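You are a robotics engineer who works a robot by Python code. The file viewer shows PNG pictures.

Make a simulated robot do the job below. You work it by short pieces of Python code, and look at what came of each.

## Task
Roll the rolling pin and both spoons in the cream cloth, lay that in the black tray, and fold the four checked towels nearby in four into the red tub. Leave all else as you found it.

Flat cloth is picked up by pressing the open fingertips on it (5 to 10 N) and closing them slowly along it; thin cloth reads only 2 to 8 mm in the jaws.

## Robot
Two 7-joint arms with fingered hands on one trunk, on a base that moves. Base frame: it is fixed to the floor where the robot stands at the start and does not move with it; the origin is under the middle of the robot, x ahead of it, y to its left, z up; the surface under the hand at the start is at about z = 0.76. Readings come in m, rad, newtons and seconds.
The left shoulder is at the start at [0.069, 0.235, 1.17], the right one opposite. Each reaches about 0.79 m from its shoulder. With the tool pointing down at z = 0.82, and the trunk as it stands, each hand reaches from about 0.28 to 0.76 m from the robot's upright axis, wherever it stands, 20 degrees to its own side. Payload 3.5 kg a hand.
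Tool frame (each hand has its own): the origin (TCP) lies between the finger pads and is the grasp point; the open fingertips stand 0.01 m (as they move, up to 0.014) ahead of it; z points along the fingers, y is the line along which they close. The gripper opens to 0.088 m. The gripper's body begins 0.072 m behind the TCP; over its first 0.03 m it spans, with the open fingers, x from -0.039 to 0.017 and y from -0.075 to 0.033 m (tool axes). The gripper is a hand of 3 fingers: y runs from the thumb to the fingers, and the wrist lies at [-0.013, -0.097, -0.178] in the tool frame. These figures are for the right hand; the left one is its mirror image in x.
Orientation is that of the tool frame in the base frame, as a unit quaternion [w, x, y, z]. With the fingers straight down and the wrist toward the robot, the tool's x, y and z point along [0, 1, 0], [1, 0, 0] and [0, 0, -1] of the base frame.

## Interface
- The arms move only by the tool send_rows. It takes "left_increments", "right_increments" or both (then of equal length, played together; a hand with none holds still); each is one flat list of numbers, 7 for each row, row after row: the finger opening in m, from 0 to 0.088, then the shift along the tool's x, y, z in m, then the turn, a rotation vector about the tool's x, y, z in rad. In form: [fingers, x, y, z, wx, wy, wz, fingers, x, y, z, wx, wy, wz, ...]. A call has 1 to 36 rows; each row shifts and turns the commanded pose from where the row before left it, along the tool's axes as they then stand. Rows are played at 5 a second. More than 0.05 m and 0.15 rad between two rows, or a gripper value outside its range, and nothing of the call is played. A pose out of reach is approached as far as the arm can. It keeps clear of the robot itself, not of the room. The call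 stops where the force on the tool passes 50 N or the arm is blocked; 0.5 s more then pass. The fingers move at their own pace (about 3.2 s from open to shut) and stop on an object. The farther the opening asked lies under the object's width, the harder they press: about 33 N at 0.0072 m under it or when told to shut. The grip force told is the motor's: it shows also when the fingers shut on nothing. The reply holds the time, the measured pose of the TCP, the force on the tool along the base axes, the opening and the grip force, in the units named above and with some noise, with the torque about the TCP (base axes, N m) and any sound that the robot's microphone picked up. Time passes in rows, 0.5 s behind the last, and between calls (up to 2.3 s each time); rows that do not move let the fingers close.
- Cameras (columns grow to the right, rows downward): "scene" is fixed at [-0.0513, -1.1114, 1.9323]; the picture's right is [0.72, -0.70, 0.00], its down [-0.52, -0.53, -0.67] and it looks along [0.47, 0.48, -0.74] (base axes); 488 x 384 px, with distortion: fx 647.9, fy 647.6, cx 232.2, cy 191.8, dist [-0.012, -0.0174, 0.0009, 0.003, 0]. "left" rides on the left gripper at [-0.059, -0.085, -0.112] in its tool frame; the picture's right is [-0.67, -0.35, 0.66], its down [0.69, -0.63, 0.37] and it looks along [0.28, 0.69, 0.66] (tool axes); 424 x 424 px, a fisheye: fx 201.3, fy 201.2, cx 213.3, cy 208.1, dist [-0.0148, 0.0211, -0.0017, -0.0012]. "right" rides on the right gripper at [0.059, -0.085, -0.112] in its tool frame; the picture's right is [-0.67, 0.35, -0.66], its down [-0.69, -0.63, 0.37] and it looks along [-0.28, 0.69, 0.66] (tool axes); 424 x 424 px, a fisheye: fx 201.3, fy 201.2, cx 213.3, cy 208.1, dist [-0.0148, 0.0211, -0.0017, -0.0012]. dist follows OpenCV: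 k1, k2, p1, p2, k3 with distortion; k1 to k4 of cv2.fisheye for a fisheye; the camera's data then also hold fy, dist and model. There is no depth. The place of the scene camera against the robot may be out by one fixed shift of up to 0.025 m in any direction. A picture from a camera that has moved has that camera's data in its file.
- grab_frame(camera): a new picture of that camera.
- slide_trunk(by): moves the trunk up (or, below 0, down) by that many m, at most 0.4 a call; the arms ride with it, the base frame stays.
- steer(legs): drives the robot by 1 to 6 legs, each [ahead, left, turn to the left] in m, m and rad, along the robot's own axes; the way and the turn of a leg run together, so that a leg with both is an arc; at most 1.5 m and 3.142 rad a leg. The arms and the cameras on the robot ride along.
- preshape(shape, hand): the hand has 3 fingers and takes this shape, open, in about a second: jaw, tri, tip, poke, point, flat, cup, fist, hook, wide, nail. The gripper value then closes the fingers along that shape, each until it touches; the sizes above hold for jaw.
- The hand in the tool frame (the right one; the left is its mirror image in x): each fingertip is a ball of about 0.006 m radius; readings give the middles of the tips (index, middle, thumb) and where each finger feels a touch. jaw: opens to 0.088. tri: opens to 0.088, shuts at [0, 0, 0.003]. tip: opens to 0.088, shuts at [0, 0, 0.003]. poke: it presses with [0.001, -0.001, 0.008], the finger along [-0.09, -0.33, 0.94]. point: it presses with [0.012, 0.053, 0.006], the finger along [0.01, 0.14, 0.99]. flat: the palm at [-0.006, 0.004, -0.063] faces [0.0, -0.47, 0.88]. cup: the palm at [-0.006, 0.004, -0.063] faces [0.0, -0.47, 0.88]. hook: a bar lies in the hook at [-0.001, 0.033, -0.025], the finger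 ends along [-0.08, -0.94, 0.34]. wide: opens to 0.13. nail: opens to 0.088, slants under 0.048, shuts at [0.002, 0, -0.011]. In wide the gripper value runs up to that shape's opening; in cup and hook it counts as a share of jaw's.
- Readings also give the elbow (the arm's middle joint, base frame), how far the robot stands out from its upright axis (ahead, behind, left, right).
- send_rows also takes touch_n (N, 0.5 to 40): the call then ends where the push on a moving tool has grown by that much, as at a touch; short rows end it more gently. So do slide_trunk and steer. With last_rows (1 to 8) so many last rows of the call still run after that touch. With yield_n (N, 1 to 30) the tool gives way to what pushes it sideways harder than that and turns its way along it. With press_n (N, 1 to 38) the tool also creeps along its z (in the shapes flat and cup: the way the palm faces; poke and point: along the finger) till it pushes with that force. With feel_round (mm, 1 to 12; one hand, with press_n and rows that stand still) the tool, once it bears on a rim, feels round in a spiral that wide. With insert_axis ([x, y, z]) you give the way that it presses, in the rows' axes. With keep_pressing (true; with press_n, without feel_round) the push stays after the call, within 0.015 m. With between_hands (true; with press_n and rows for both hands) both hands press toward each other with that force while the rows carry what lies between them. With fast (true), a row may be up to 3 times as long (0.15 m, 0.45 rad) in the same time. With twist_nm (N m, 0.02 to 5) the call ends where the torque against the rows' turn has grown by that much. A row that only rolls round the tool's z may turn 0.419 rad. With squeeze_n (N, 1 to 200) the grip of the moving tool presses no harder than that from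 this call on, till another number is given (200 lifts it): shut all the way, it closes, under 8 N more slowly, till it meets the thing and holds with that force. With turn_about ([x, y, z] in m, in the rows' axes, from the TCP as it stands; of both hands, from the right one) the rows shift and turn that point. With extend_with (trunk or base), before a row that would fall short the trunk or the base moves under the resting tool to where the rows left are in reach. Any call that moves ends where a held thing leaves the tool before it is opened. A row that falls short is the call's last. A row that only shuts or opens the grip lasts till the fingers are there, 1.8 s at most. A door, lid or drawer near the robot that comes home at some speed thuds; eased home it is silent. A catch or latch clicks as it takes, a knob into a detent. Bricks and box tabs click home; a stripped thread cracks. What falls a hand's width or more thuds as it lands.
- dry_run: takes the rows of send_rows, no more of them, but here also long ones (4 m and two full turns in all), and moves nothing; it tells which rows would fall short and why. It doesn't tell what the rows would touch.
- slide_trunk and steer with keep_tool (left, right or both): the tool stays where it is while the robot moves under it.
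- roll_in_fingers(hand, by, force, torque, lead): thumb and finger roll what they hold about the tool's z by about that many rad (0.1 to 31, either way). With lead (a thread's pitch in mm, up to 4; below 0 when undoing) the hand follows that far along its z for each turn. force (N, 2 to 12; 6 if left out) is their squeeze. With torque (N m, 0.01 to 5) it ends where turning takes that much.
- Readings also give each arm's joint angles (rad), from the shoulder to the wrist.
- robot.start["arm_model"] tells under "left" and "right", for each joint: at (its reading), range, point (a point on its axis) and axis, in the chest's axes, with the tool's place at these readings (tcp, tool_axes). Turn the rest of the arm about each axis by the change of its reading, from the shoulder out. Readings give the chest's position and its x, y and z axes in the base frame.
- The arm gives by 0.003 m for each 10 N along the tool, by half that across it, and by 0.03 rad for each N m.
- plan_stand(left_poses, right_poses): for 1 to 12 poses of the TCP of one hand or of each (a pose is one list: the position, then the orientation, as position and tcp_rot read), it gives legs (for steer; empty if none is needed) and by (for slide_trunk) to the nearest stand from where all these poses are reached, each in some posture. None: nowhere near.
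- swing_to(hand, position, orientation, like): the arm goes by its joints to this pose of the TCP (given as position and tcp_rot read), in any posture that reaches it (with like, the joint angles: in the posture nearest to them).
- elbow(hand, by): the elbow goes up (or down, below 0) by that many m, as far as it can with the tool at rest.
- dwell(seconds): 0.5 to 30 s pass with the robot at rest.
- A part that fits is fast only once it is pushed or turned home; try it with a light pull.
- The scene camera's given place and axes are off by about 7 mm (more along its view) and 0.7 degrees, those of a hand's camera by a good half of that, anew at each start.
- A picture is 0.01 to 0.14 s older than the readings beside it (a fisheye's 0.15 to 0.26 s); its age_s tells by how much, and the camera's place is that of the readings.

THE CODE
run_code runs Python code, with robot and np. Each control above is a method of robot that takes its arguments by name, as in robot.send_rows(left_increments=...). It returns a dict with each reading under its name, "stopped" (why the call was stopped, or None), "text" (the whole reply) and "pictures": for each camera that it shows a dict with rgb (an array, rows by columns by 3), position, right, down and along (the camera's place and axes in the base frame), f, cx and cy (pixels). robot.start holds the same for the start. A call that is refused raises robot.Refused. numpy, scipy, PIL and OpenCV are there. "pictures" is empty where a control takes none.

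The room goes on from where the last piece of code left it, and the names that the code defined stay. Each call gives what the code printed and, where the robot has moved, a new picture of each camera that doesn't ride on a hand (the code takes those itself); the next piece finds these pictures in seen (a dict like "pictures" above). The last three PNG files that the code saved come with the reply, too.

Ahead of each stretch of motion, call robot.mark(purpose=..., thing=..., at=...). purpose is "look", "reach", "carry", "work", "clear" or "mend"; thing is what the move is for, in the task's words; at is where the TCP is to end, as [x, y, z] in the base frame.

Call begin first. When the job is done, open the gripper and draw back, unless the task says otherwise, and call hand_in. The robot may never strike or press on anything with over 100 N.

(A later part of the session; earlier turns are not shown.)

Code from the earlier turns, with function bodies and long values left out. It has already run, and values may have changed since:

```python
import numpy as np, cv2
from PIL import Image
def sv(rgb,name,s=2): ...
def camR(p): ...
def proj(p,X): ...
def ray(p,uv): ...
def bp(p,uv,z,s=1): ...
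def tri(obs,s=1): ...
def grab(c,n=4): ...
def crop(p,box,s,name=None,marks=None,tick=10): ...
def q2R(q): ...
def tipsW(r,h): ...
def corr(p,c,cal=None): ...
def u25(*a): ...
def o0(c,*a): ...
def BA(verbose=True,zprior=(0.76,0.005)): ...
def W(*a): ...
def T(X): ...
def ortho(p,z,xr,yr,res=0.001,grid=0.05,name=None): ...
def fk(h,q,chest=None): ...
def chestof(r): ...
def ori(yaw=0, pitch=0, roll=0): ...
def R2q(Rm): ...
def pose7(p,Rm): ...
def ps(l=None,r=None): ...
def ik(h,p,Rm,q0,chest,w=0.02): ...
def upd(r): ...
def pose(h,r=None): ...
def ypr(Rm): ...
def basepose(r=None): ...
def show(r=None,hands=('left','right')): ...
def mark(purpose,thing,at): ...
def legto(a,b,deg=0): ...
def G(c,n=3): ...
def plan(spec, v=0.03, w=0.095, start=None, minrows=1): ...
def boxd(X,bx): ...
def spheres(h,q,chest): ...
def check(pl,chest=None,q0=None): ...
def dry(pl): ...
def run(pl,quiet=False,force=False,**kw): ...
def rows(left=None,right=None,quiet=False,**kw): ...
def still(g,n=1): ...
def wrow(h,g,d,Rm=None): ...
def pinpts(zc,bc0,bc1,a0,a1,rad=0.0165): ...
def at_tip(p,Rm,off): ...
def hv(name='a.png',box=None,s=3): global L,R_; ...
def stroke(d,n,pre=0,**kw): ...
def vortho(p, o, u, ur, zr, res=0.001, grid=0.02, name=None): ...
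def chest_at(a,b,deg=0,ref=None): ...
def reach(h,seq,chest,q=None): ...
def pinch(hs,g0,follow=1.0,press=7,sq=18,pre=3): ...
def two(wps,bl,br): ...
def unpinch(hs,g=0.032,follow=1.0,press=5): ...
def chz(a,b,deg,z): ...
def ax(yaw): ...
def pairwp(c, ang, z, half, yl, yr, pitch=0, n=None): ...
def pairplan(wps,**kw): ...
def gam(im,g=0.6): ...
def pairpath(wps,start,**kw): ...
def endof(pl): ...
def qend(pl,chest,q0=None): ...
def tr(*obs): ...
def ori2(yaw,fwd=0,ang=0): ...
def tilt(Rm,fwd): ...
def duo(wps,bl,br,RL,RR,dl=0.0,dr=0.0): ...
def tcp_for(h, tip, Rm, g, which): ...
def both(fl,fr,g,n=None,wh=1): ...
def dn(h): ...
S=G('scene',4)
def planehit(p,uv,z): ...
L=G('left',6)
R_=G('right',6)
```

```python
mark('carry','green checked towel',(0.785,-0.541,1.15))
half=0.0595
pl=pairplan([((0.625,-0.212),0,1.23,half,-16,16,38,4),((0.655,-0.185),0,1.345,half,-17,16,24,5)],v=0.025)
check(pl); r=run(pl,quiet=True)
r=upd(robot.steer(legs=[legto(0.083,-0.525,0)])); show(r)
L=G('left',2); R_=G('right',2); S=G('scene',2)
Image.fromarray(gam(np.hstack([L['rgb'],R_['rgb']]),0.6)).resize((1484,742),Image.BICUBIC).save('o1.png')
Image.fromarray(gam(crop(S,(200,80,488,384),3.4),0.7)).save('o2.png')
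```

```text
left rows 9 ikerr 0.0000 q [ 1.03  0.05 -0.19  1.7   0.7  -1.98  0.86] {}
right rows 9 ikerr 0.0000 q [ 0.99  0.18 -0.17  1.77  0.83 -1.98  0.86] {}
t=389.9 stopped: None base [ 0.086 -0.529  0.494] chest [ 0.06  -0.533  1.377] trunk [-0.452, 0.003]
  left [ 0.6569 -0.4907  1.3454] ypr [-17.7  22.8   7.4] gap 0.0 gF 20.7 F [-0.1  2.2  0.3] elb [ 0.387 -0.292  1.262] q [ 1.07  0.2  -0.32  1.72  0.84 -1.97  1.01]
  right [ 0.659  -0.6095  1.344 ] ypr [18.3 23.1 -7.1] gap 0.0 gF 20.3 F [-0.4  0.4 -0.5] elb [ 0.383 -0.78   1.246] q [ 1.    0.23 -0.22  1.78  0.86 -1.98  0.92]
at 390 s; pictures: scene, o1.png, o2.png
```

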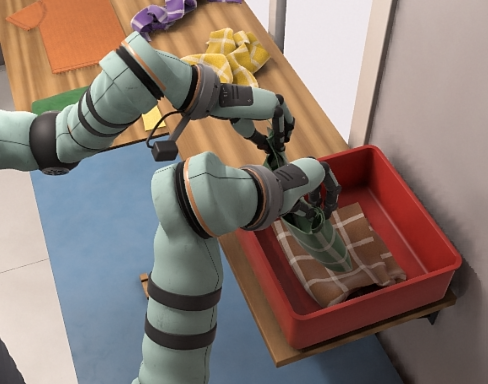

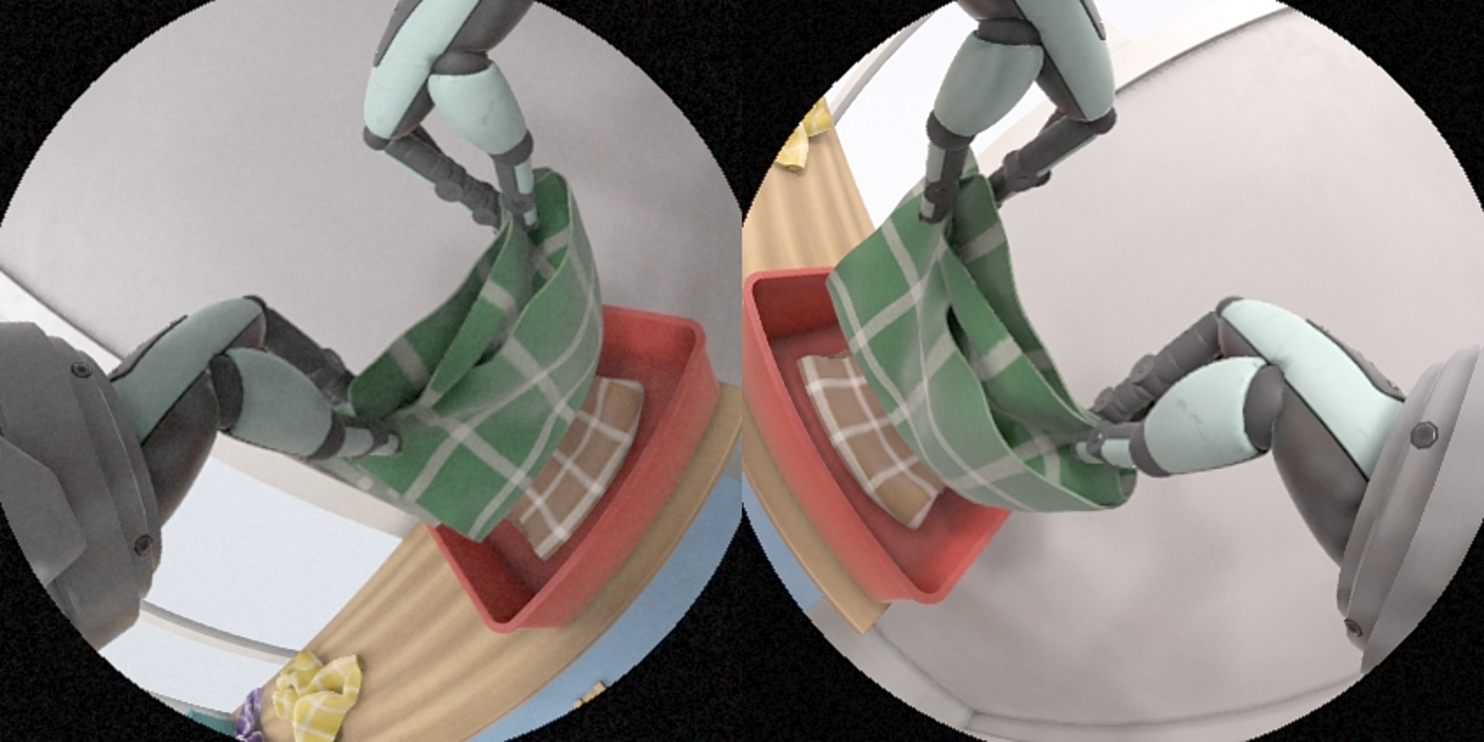

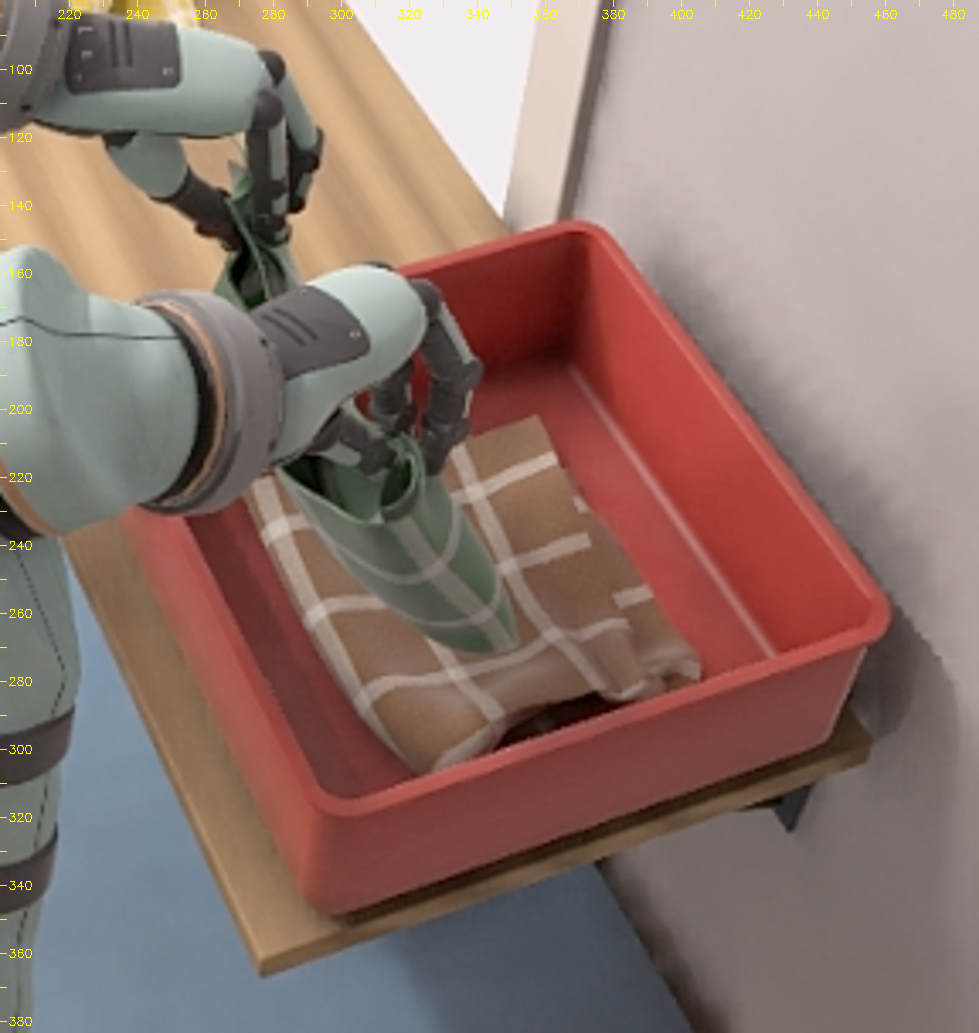

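```python
print(planehit(S,(348,271),1.235))
tr((L,(483/1.75,541/1.75)),(R_,((829-742)/1.75,277/1.75)))
tr((L,(550/1.75,465/1.75)),(R_,((889-742)/1.75,412/1.75)))
cb=-0.536
pl=pairplan([((0.668,cb),0,1.29,half,-17,16,16,3),((0.672,cb),0,1.243,half,-17,16,10,3),((0.715,cb),0,1.222,half,-17,16,10,3),((0.765,cb),0,1.185,half,-17,16,13,3),((0.788,cb),0,1.152,half,-17,16,15,3)],v=0.02)
check(pl); print(dry(pl))
```

```text
[ 0.699 -0.635  1.235]
[ 0.6437 -0.4627  1.2578] [array([-2.5, -1.5]), array([-2.4,  1.7])]
[ 0.7803 -0.5096  1.079 ] [array([-0., -0.]), array([-0.1, -0. ])]
left rows 16 ikerr 0.0000 q [ 1.16  0.16 -0.47  0.75  0.65 -1.    0.52] {'tubN': (0.031, 'cam', 16), 'tubF': (0.025, 'finger', 16), 'tubL': (0.024, 'wrist', 16)}
right rows 16 ikerr 0.0000 q [ 1.11  0.18 -0.41  0.82  0.62 -1.05  0.53] {'tubN': (0.032, 'cam', 16), 'tubF': (0.025, 'finger', 16), 'tubR': (0.02, 'wrist', 16)}
every row is in reach
at 390 s; pictures: scene
```

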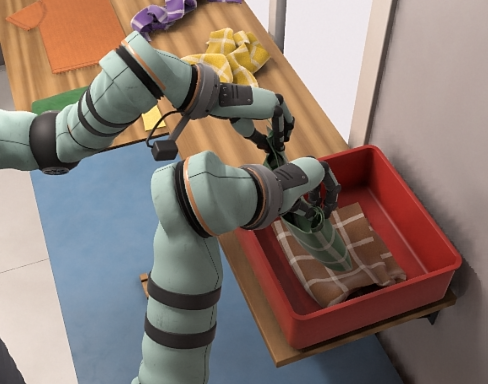

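```python
pl=pairplan([((0.662,cb),0,1.29,half,-17,16,13,3),((0.665,cb),0,1.24,half,-17,16,5,3),((0.712,cb),0,1.218,half,-17,16,5,3),((0.762,cb),0,1.185,half,-17,16,10,3),((0.786,cb),0,1.150,half,-17,16,13,3)],v=0.02)
check(pl); r=run(pl)
L=G('left',2); R_=G('right',2); S=G('scene',2)
Image.fromarray(gam(np.hstack([L['rgb'],R_['rgb']]),0.6)).resize((1484,742),Image.BICUBIC).save('o1.png')
a=ortho(L,1.135,(0.62,0.87),(-0.66,-0.40),0.0004,0.02); b=ortho(R_,1.135,(0.62,0.87),(-0.66,-0.40),0.0004,0.02)
Image.fromarray(gam(np.hstack([a,b]),0.6)).save('o2.png')
```

```text
left rows 15 ikerr 0.0000 q [ 1.17  0.15 -0.45  0.72  0.68 -1.03  0.5 ] {'tubN': (0.034, 'cam', 15), 'tubF': (0.026, 'finger', 15), 'tubL': (0.025, 'wrist', 15)}
right rows 15 ikerr 0.0000 q [ 1.12  0.17 -0.39  0.79  0.64 -1.08  0.51] {'tubN': (0.034, 'cam', 15), 'tubF': (0.026, 'finger', 15), 'tubR': (0.021, 'wrist', 15)}
t=394.1 stopped: None base [ 0.086 -0.529  0.494] chest [ 0.061 -0.531  1.377] trunk [-0.452, 0.003]
  left [ 0.7867 -0.4759  1.15  ] ypr [-17.5  12.6   3.6] gap 0.0 gF 19.5 F [-0.9  0.8  0.3] elb [ 0.396 -0.314  1.284] q [ 1.16  0.17 -0.48  0.76  0.7  -1.04  0.53]
  right [ 0.7866 -0.594   1.1503] ypr [16.4 12.6 -3.6] gap 0.0 gF 20.3 F [1.2 0.4 0.8] elb [ 0.396 -0.752  1.274] q [ 1.12  0.18 -0.42  0.82  0.67 -1.09  0.55]
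  > left joints allow a turn about the tool's z of: [0.349, -0.698]
  > right joints allow a turn about the tool's z of: [0.873, -0.524]
at 394 s; pictures: scene, o1.png, o2.png
```

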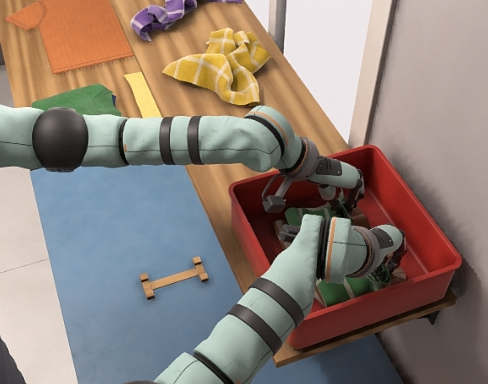

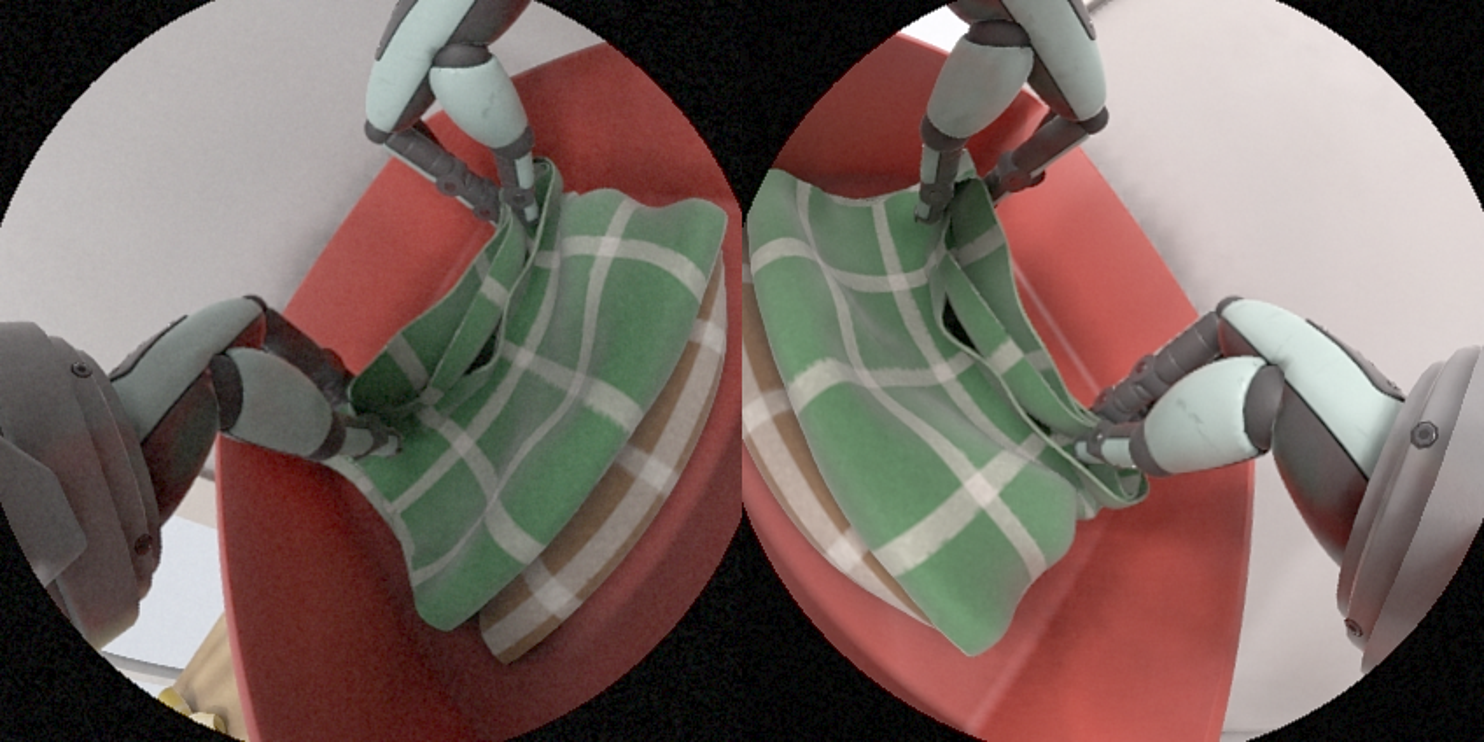

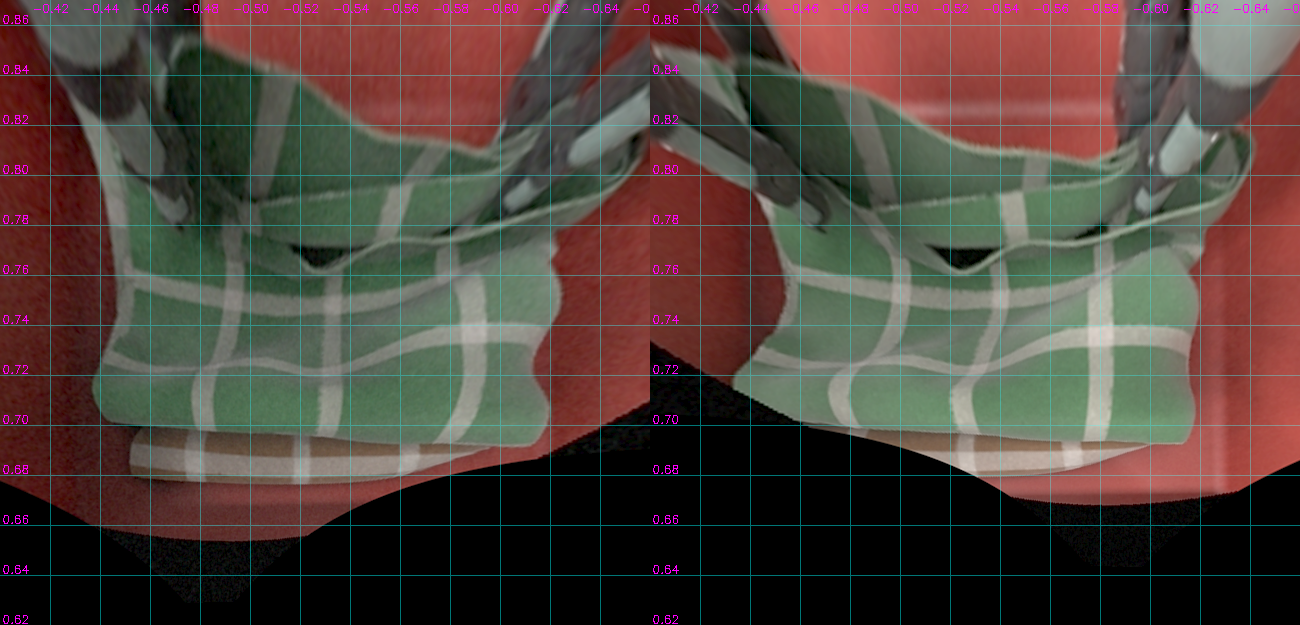

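```python
mark('clear','green checked towel',(0.70,-0.535,1.29))
n=7; g=0.040
r=rows(left=[wrow('left',g,(0.017/n,0,-0.002/n))]*n+still(g,1),right=[wrow('right',g,(0.017/n,0,-0.002/n))]*n+still(g,1))
L=G('left',1); R_=G('right',1)
Image.fromarray(gam(np.hstack([L['rgb'],R_['rgb']]),0.6)).resize((1484,742),Image.BICUBIC).save('o1.png')
```

```text
t=396.2 stopped: None base [ 0.086 -0.529  0.494] chest [ 0.061 -0.531  1.377] trunk [-0.452, 0.003]
  left [ 0.8034 -0.476   1.1479] ypr [-17.5  12.6   3.6] gap 0.0405 gF 0.0 F [-1.4  1.   0.5] elb [ 0.402 -0.336  1.311] q [ 1.27  0.12 -0.48  0.51  0.73 -0.9   0.4 ]
  right [ 0.8031 -0.5939  1.149 ] ypr [16.4 12.5 -3.5] gap 0.0389 gF 0.1 F [ 1.8  2.  -0.1] elb [ 0.403 -0.736  1.298] q [ 1.21  0.16 -0.42  0.62  0.68 -0.97  0.45]
  > left joints allow a turn about the tool's z of: [0.175, -0.524]
  > right joints allow a turn about the tool's z of: [0.524, -0.175]
at 396 s; pictures: scene, o1.png
```

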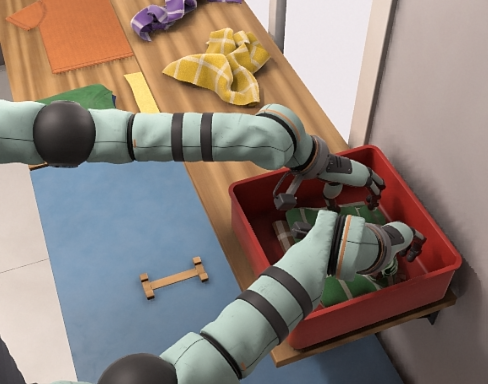

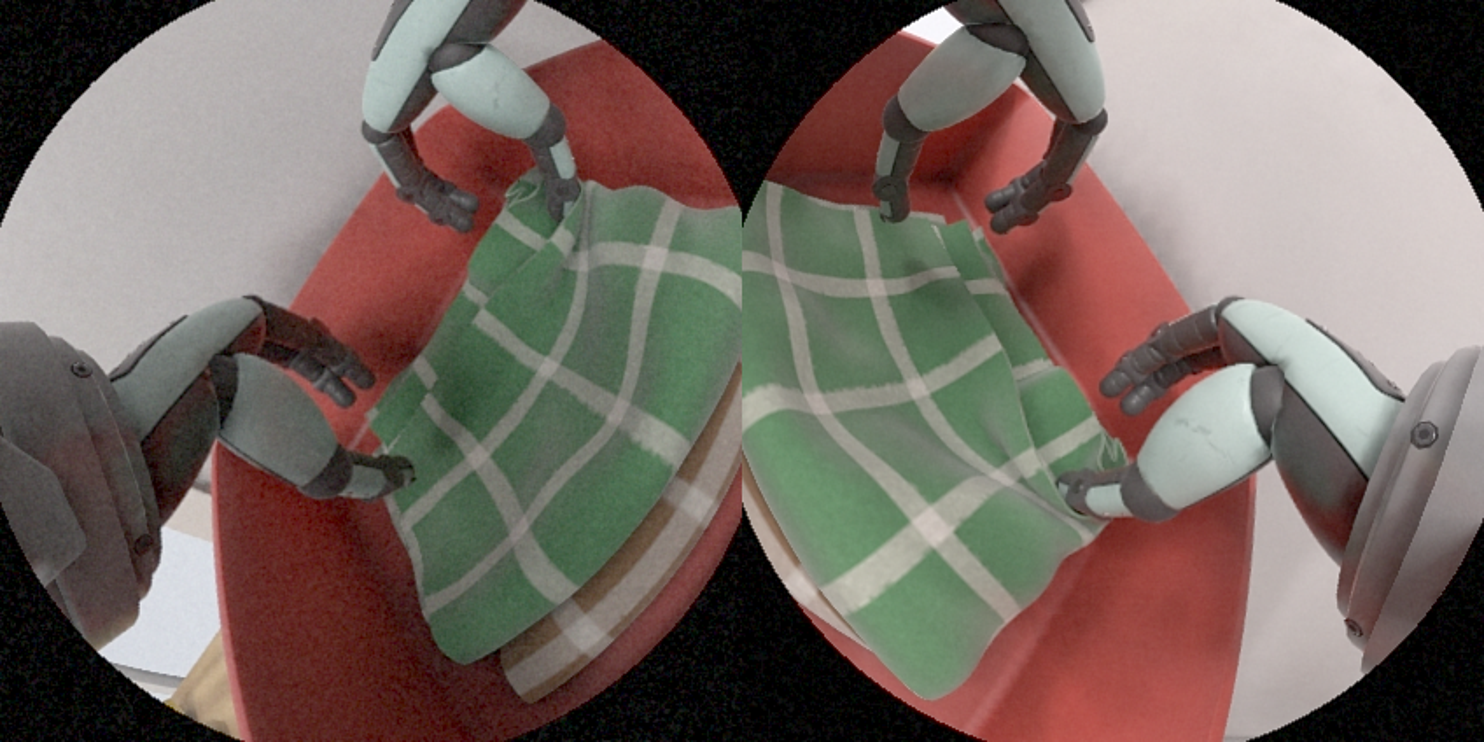

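```python
pl=plan({'left':[((0.80,-0.476,1.19),ori2(-17,14),0.04,3),((0.73,-0.45,1.265),ori2(-22,20),0.04),((0.62,-0.40,1.27),ori2(-30,22),0.04)],
         'right':[((0.809,-0.594,1.185),ori2(16,15),0.04,3),((0.73,-0.61,1.265),ori2(22,20),0.04),((0.62,-0.64,1.27),ori2(30,22),0.04)]},v=0.035)
check(pl); r=run(pl,quiet=True)
S=G('scene',3); L=G('left',2); R_=G('right',2)
Image.fromarray(gam(np.hstack([crop(L,(150,60,400,310),3),crop(R_,(24,60,274,310),3)]),0.6)).save('o1.png')
if not r['stopped']:
    mark('reach','yellow checked towel',(0.65,0.0,1.11))
    r=upd(robot.steer(legs=[legto(0.083,-0.02,0)])); show(r)
S=G('scene',3); L=G('left',4); R_=G('right',4)
Image.fromarray(gam(np.hstack([L['rgb'],R_['rgb']]),0.8)).resize((1484,742),Image.BICUBIC).save('o2.png')
Image.fromarray(gam(crop(S,(220,130,480,370),4),0.65)).save('o3.png')
```

```text
left rows 10 ikerr 0.0000 q [ 0.79  0.54 -0.33  1.96  1.09 -1.73  0.74] {'wall': (0.039, 'finger', 0), 'tubN': (0.046, 'cam', 0), 'tubF': (0.009, 'finger', 0), 'tubL': (0.023, 'wrist', 0)}
right rows 10 ikerr 0.0000 q [ 0.78  0.47 -0.31  1.97  1.06 -1.79  0.75] {'wall': (0.034, 'finger', 3), 'tubN': (0.047, 'cam', 0), 'tubF': (0.009, 'finger', 0), 'tubR': (0.021, 'wrist', 0)}
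t=402.2 stopped: None base [ 0.088 -0.023 -0.251] chest [ 0.059 -0.015  1.376] trunk [-0.451, 0.004]
  left [0.6192 0.1048 1.2703] ypr [-32.5  19.   11.4] gap 0.0405 gF 0.0 F [-0.8  2.  -0.6] elb [0.341 0.327 1.219] q [ 0.79  0.52 -0.32  1.97  1.09 -1.76  0.75]
  right [ 0.6158 -0.1342  1.2702] ypr [ 31.2  18.8 -12.1] gap 0.0389 gF 0.1 F [ 0.5 -1.1 -1.3] elb [ 0.337 -0.352  1.208] q [ 0.78  0.45 -0.3   1.98  1.05 -1.82  0.75]
at 402 s; pictures: scene, o1.png, o2.png, o3.png
```

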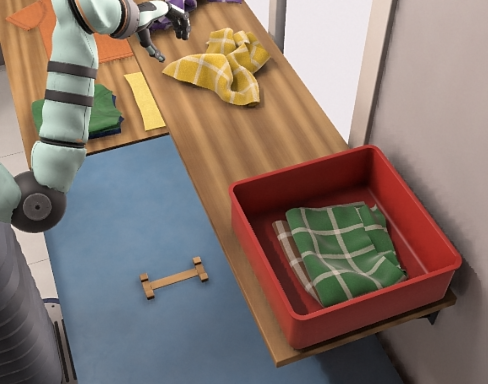

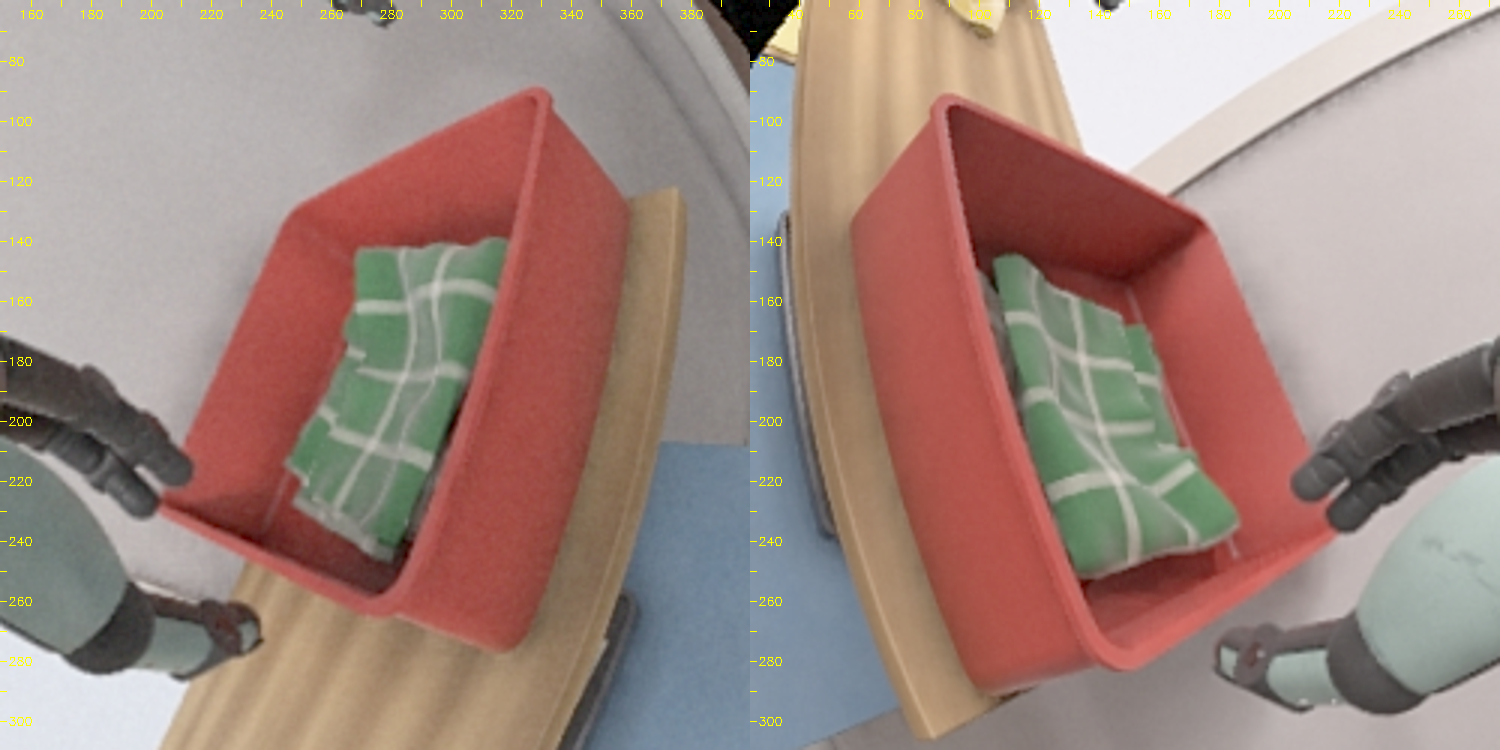

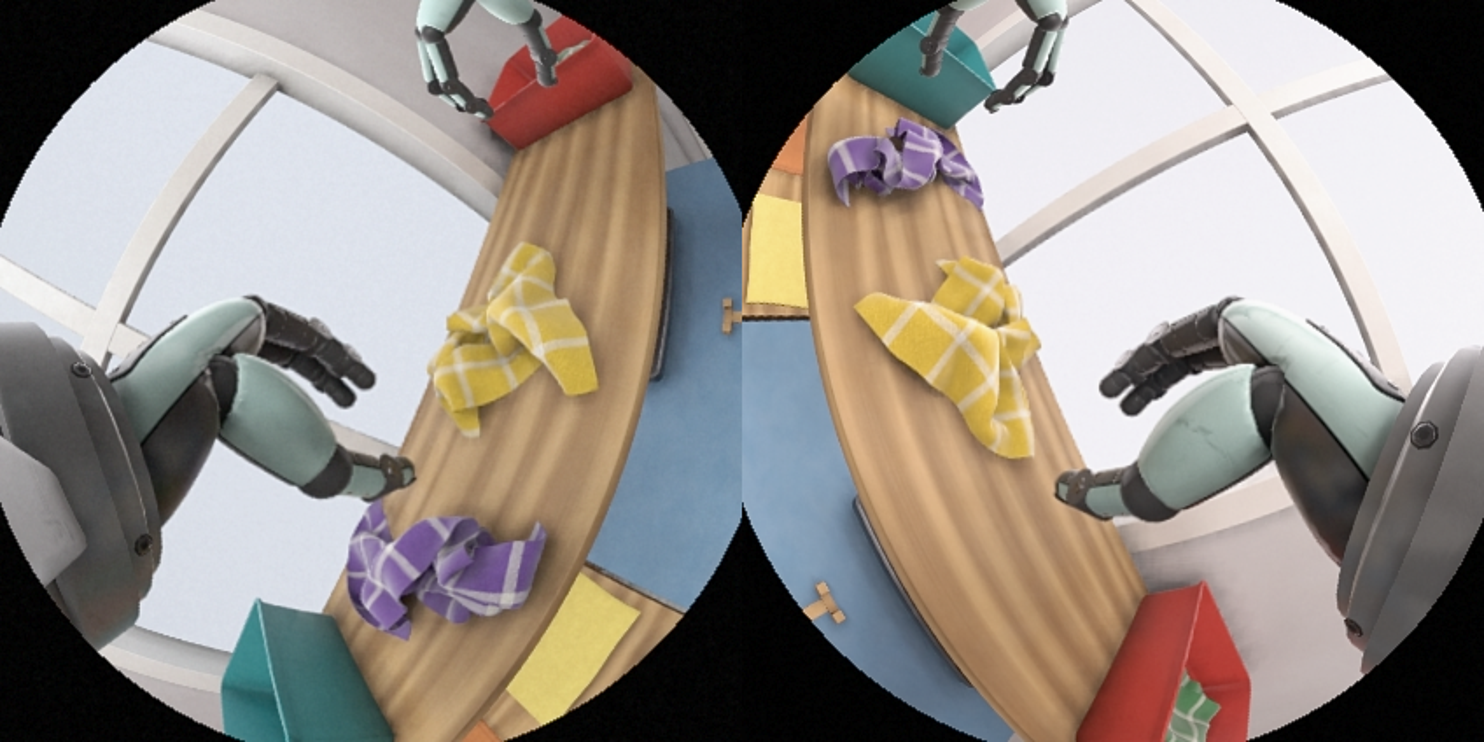

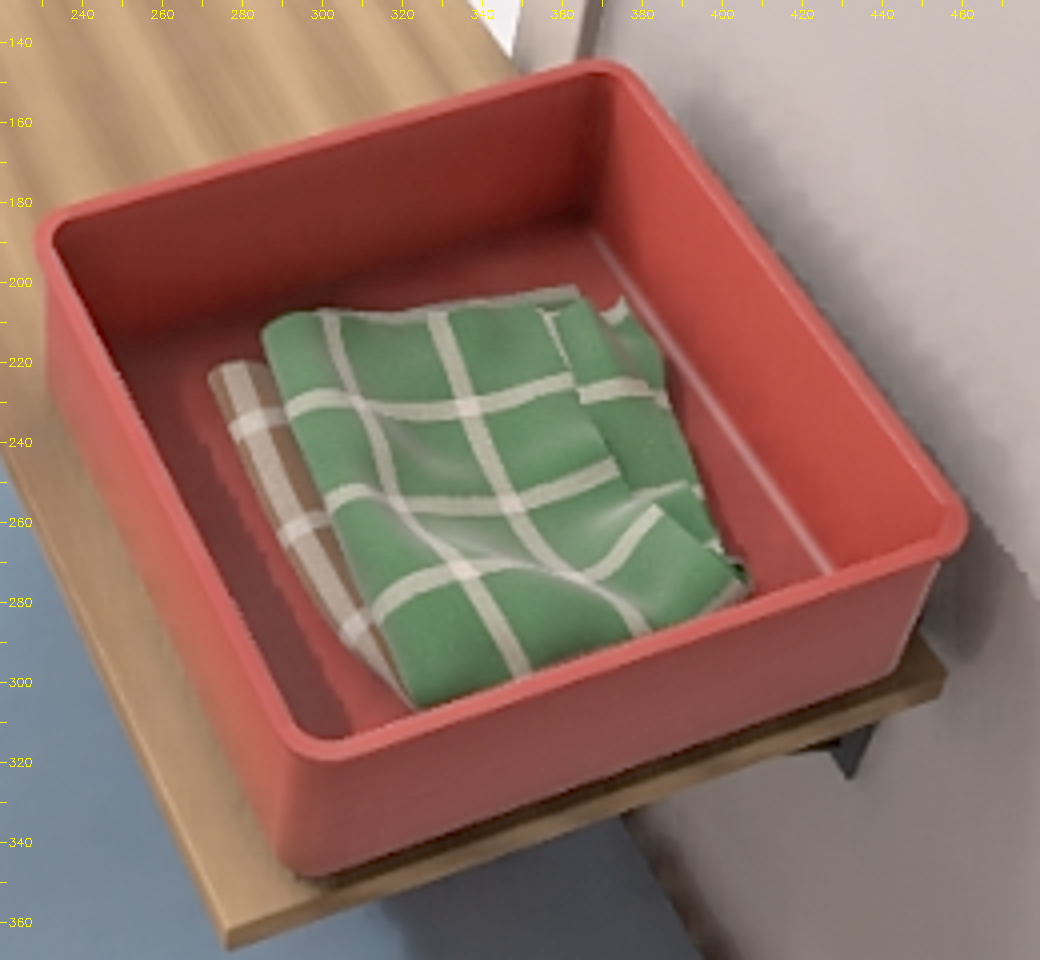

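```python
a=crop(L,(235,130,355,260),6.4); b=crop(R_,(55,140,180,270),6.4)
Image.fromarray(np.hstack([a,b])).save('o1.png')
Image.fromarray(crop(S,(155,18,280,115),9)).save('o2.png')
a=ortho(L,1.105,(0.58,0.89),(-0.18,0.14),0.0005,0.05); b=ortho(R_,1.105,(0.58,0.89),(-0.18,0.14),0.0005,0.05)
Image.fromarray(np.hstack([a,b])).save('o3.png')
```

```text
at 402 s; pictures: o1.png, o2.png, o3.png
```

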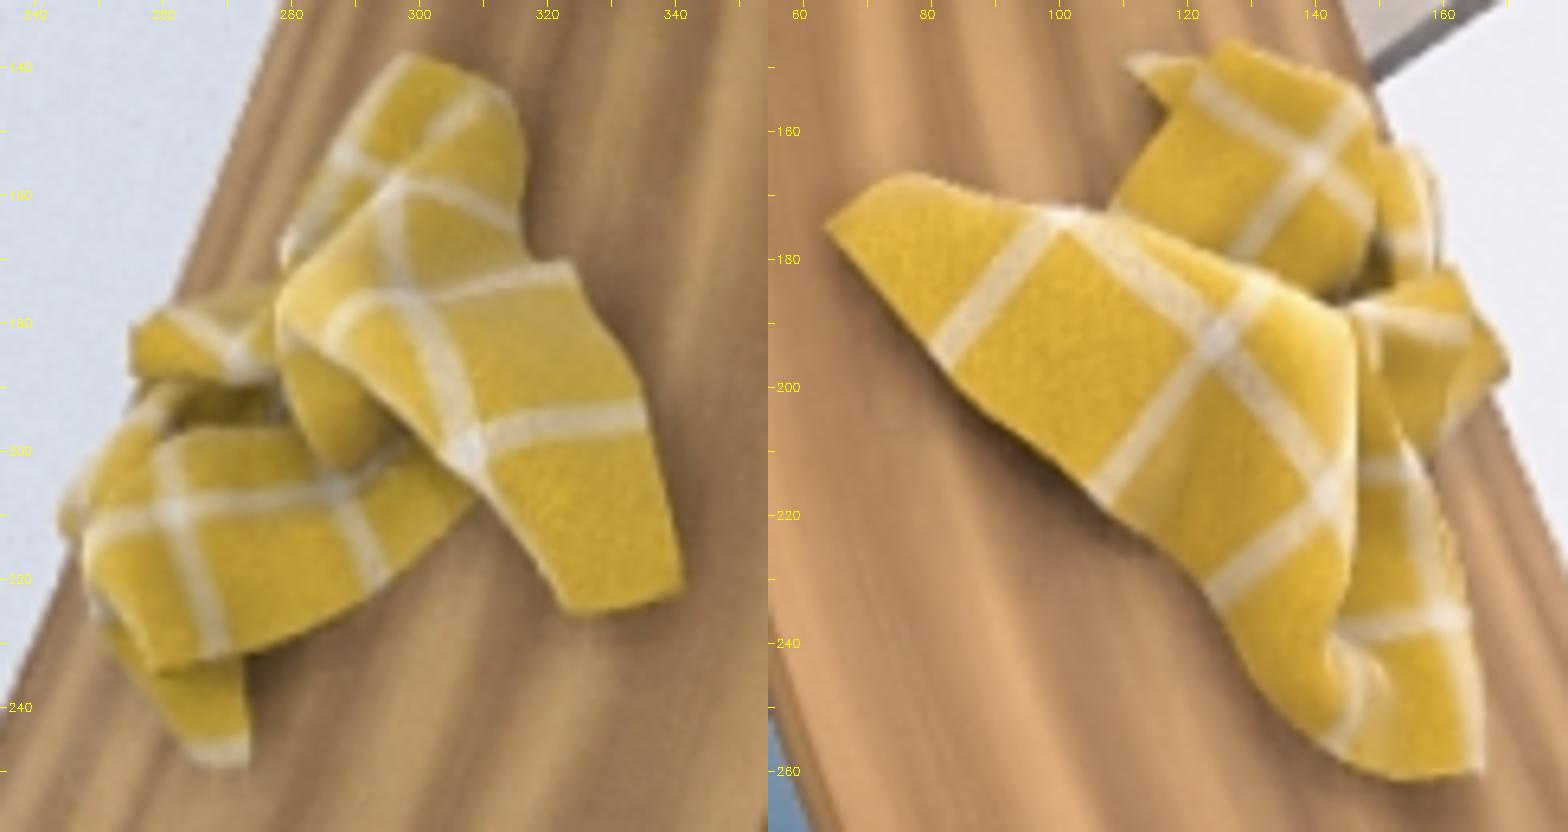

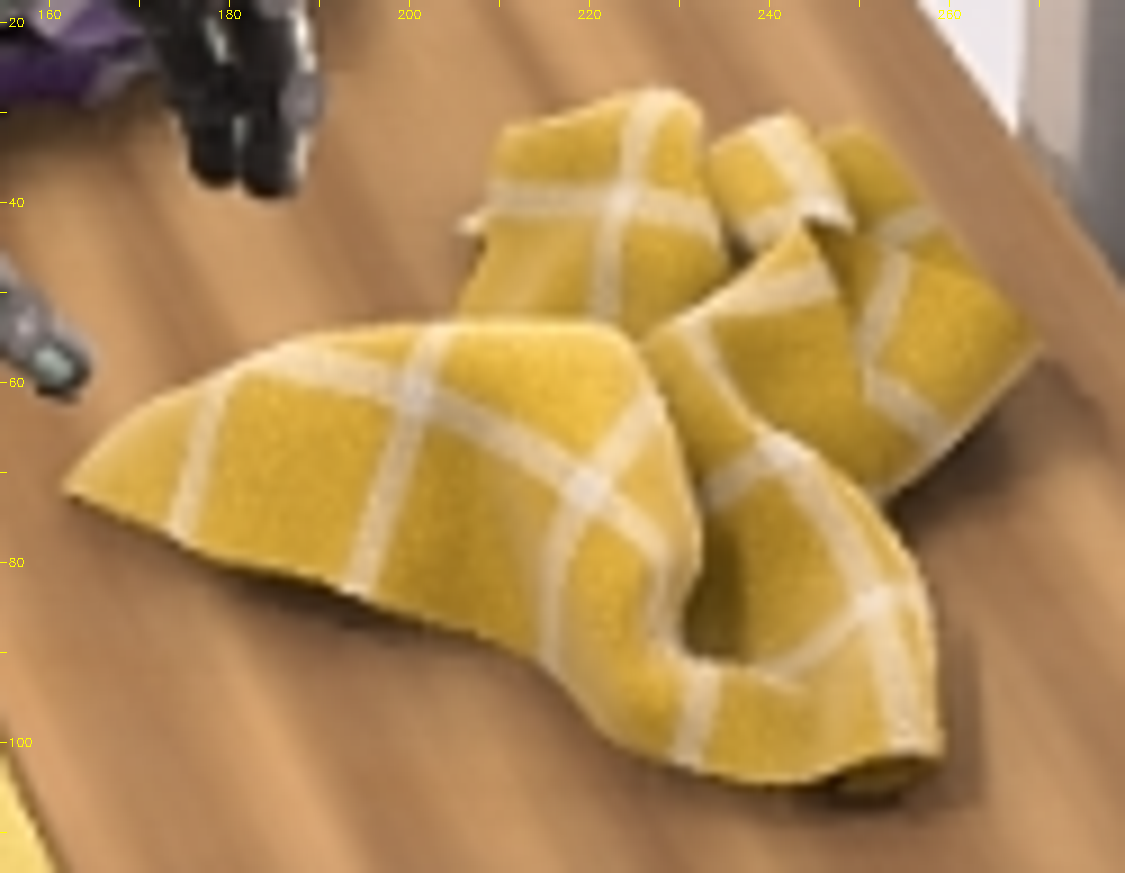

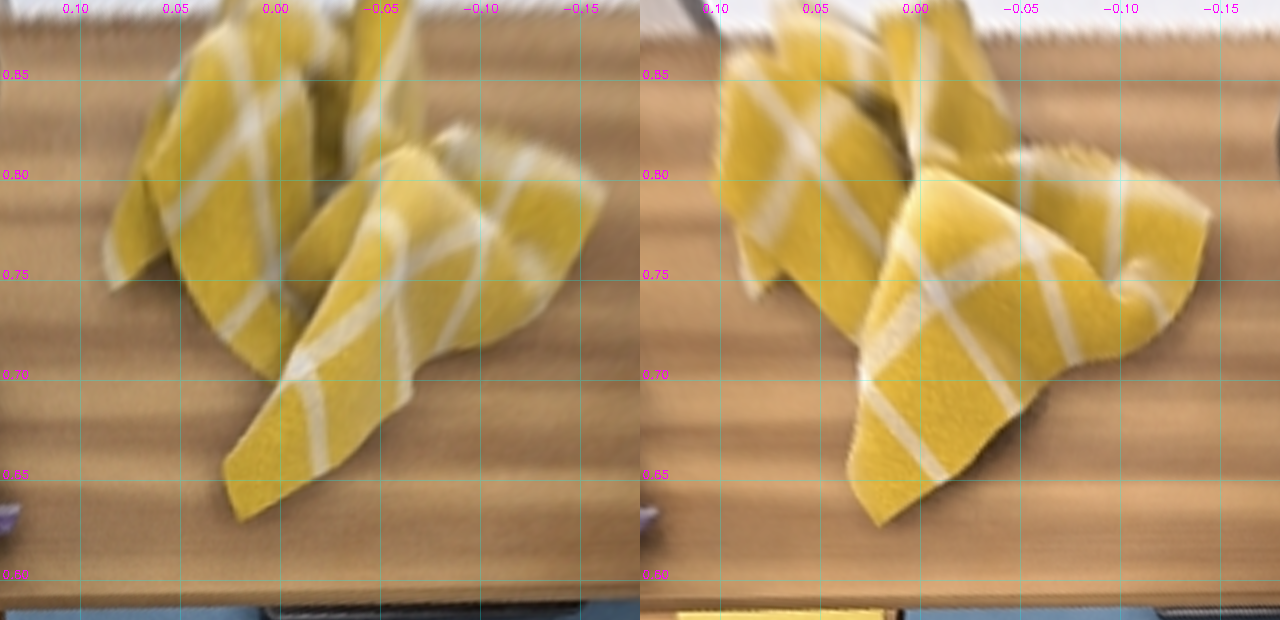

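```python
A=tr((L,(341.3,221.5)),(R_,(63.3,174.7)),(S,(161.5,71.7)))
tr((L,(335,194)),(R_,(82,195.5)),(S,(174.5,77)))
tr((L,(323.5,171.5)),(R_,(106.5,217.5)),(S,(194,83)))
tr((L,(308,199.5)),(R_,(100,174)),(S,(181,58)))
tr((L,(325,225.5)),(R_,(76,166.5)))
tr((L,(274,249)),(R_,(110,149.5)),(S,(205,43)))
```

```text
[0.629  0.0202 1.1021] [array([1.2, 0.9]), array([0.5, 1.7]), array([ 0. , -1.3])]
[ 0.6469 -0.0167  1.1108] [array([1.3, 0.7]), array([0.1, 1.6]), array([ 0.4, -1.4])]
[ 0.6764 -0.0539  1.1153] [array([1.8, 0.8]), array([0.6, 1.2]), array([ 0.5, -1.6])]
[0.6696 0.0049 1.1368] [array([2.4, 0.5]), array([0.4, 0.7]), array([ 0.7, -1.6])]
[0.6477 0.0315 1.1131] [array([0.5, 0.1]), array([ 0.5, -0.2])]
[0.7441 0.0842 1.1014] [array([1.1, 0.6]), array([0.4, 1. ]), array([-0.1, -1.2])]
at 402 s; pictures: none, as the robot has not moved
```

```python
g=0.072; Ry=ori(-8,45)
f0=np.array([0.660,0.004,1.110])
mark('reach','yellow checked towel',(0.63,0.008,1.082))
wr=[(tcp_for('right',f0+[-0.065,-0.04,0.10],ori(8,36),g,1),ori(8,36),g),(tcp_for('right',f0+[-0.04,0,0.04],Ry,g,1),Ry,g,4),(tcp_for('right',f0+[-0.016,0,0.016],Ry,g,1),Ry,g,3),(tcp_for('right',f0,Ry,g,1),Ry,g,3)]
wl=[((0.55,0.17,1.25),ori(-25,15,-15),0.045),((0.50,0.21,1.21),ori(-15,8,-40),0.05),((0.48,0.22,1.18),ori(-8,3,-55),0.055),((0.47,0.22,1.16),ori(-5,0,-62),0.058)]
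pl=plan({'left':wl,'right':wr},v=0.025); pl['right']['rows'][:,0]=g
check(pl)
print([np.round((pl['right']['P'][k]+pl['right']['R'][k]@[0,-0.042,0.002])[[0,2]],3) for k in range(len(pl['right']['P']))][-9:])
```

```text
left rows 17 ikerr 0.0000 q [-0.    0.5   0.26  2.02  1.9  -1.52  0.87] {}
right rows 17 ikerr 0.0000 q [ 0.6   0.01 -0.9   1.36 -0.49 -1.43  1.82] {'shelf': (0.025, 'finger', 17)}
[array([0.547, 1.111]), array([0.555, 1.098]), array([0.563, 1.088]), array([0.571, 1.08 ]), array([0.578, 1.073]), array([0.585, 1.066]), array([0.592, 1.06 ]), array([0.598, 1.054]), array([0.601, 1.051])]
at 402 s; pictures: none, as the robot has not moved
```

```python
r=run(pl)
mark('work','yellow checked towel',(0.60,0.012,1.125))
r=rows(right=still(g,2)+[wrow('right',g,(-0.0096,0.0015,0))]*5,press_n=4.5,insert_axis=dn('right'))
print(T(tipsW(r,'right')))
L=G('left',2); R_=G('right',2); S=G('scene',3)
Image.fromarray(np.hstack([crop(R_,(140,160,280,300),5),crop(S,(120,30,240,120),700/90)[:700]])).save('o1.png')
Image.fromarray(L['rgb']).resize((848,848),Image.BICUBIC).save('o2.png')
```

```text
t=406.8 stopped: None base [ 0.085 -0.021 -0.251] chest [ 0.057 -0.019  1.376] trunk [-0.451, 0.004]
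  left [0.471  0.2176 1.1601] ypr [ -5.1   0.2 -61.9] gap 0.0562 gF 0.0 F [-1.9  2.2 -1. ] elb [0.125 0.375 1.119] q [-0.    0.52  0.26  2.    1.92 -1.5   0.86]
  right [0.6302 0.0086 1.0828] ypr [-8.1 44.9  0.1] gap 0.0707 gF 0.0 F [-0.4  0.2  1.1] elb [ 0.285 -0.224  1.14 ] q [ 0.62  0.01 -0.93  1.35 -0.46 -1.46  1.84]
  > left joints allow a turn about the tool's z of: [1.396, -2.269]
  > right joints allow a turn about the tool's z of: [0.349, -2.269]
t=408.7 stopped: None base [ 0.085 -0.021 -0.251] chest [ 0.056 -0.019  1.376] trunk [-0.451, 0.004]
  right [0.5818 0.0154 1.0801] ypr [-8.  45.2  0. ] gap 0.0745 gF 0.0 F [ 1.9 -0.4  3.7] elb [ 0.254 -0.225  1.119] q [ 0.5   0.   -0.97  1.49 -0.51 -1.54  1.82]
  > right joints allow a turn about the tool's z of: [0.175, -2.269]
[[0.6153 0.0152 1.1088]
 [0.614  0.0025 1.1083]
 [0.5547 0.0199 1.0486]]
at 409 s; pictures: scene, o1.png, o2.png
```

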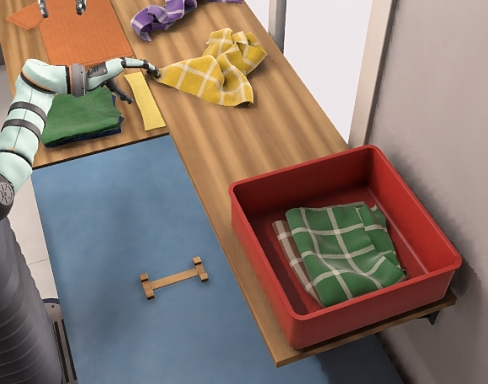

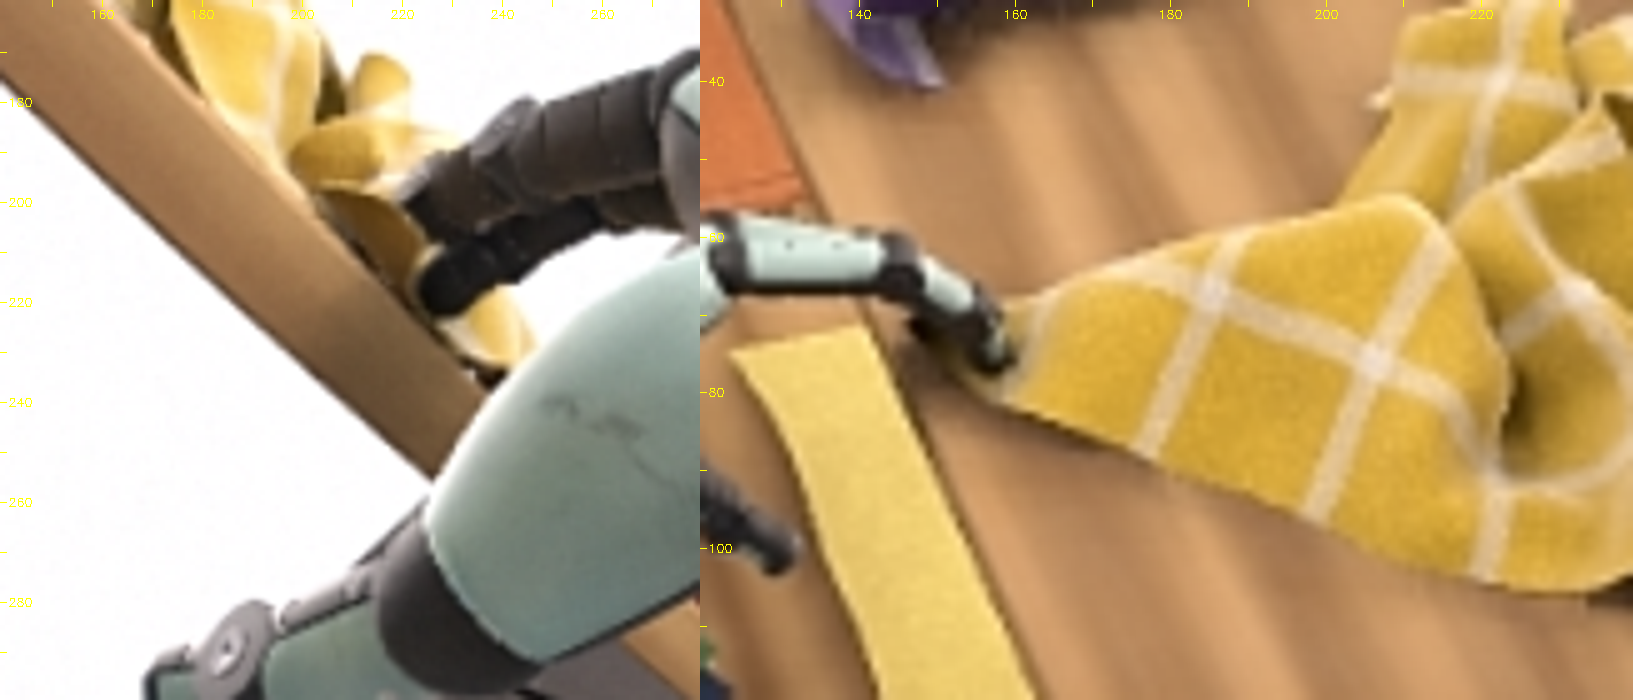

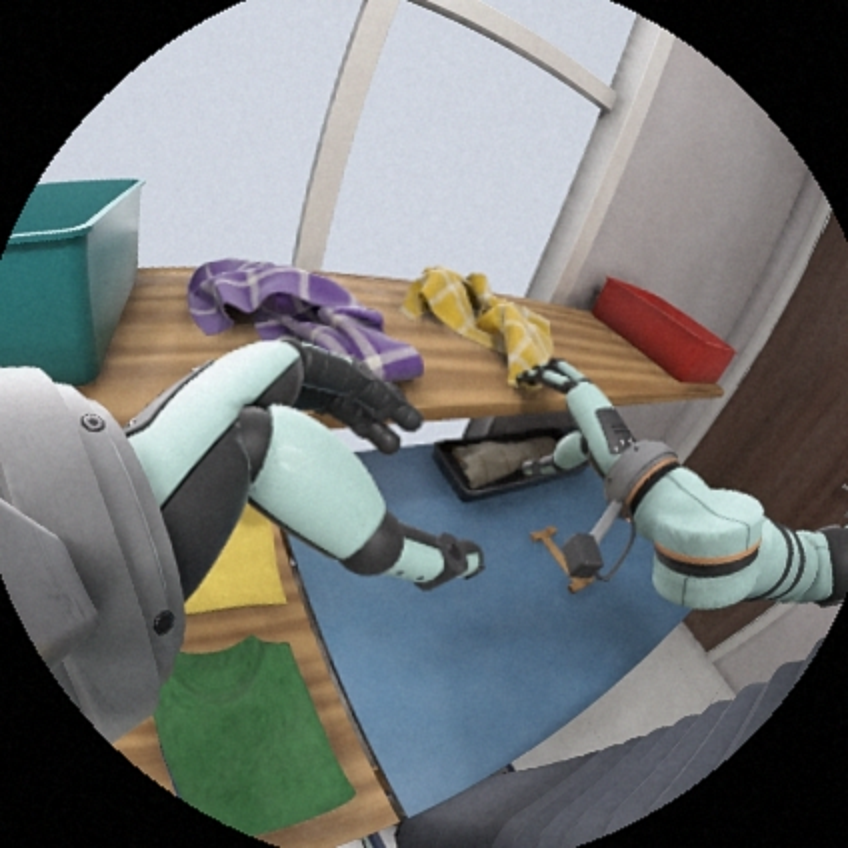

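```python
L=G('left',5); R_=G('right',5); S=G('scene',5)
Image.fromarray(gam(np.hstack([crop(R_,(185,175,245,235),10),crop(S,(135,55,175,95),15),crop(L,(245,165,285,205),15)]),0.6)).save('o1.png')
```

```text
at 409 s; pictures: o1.png
```

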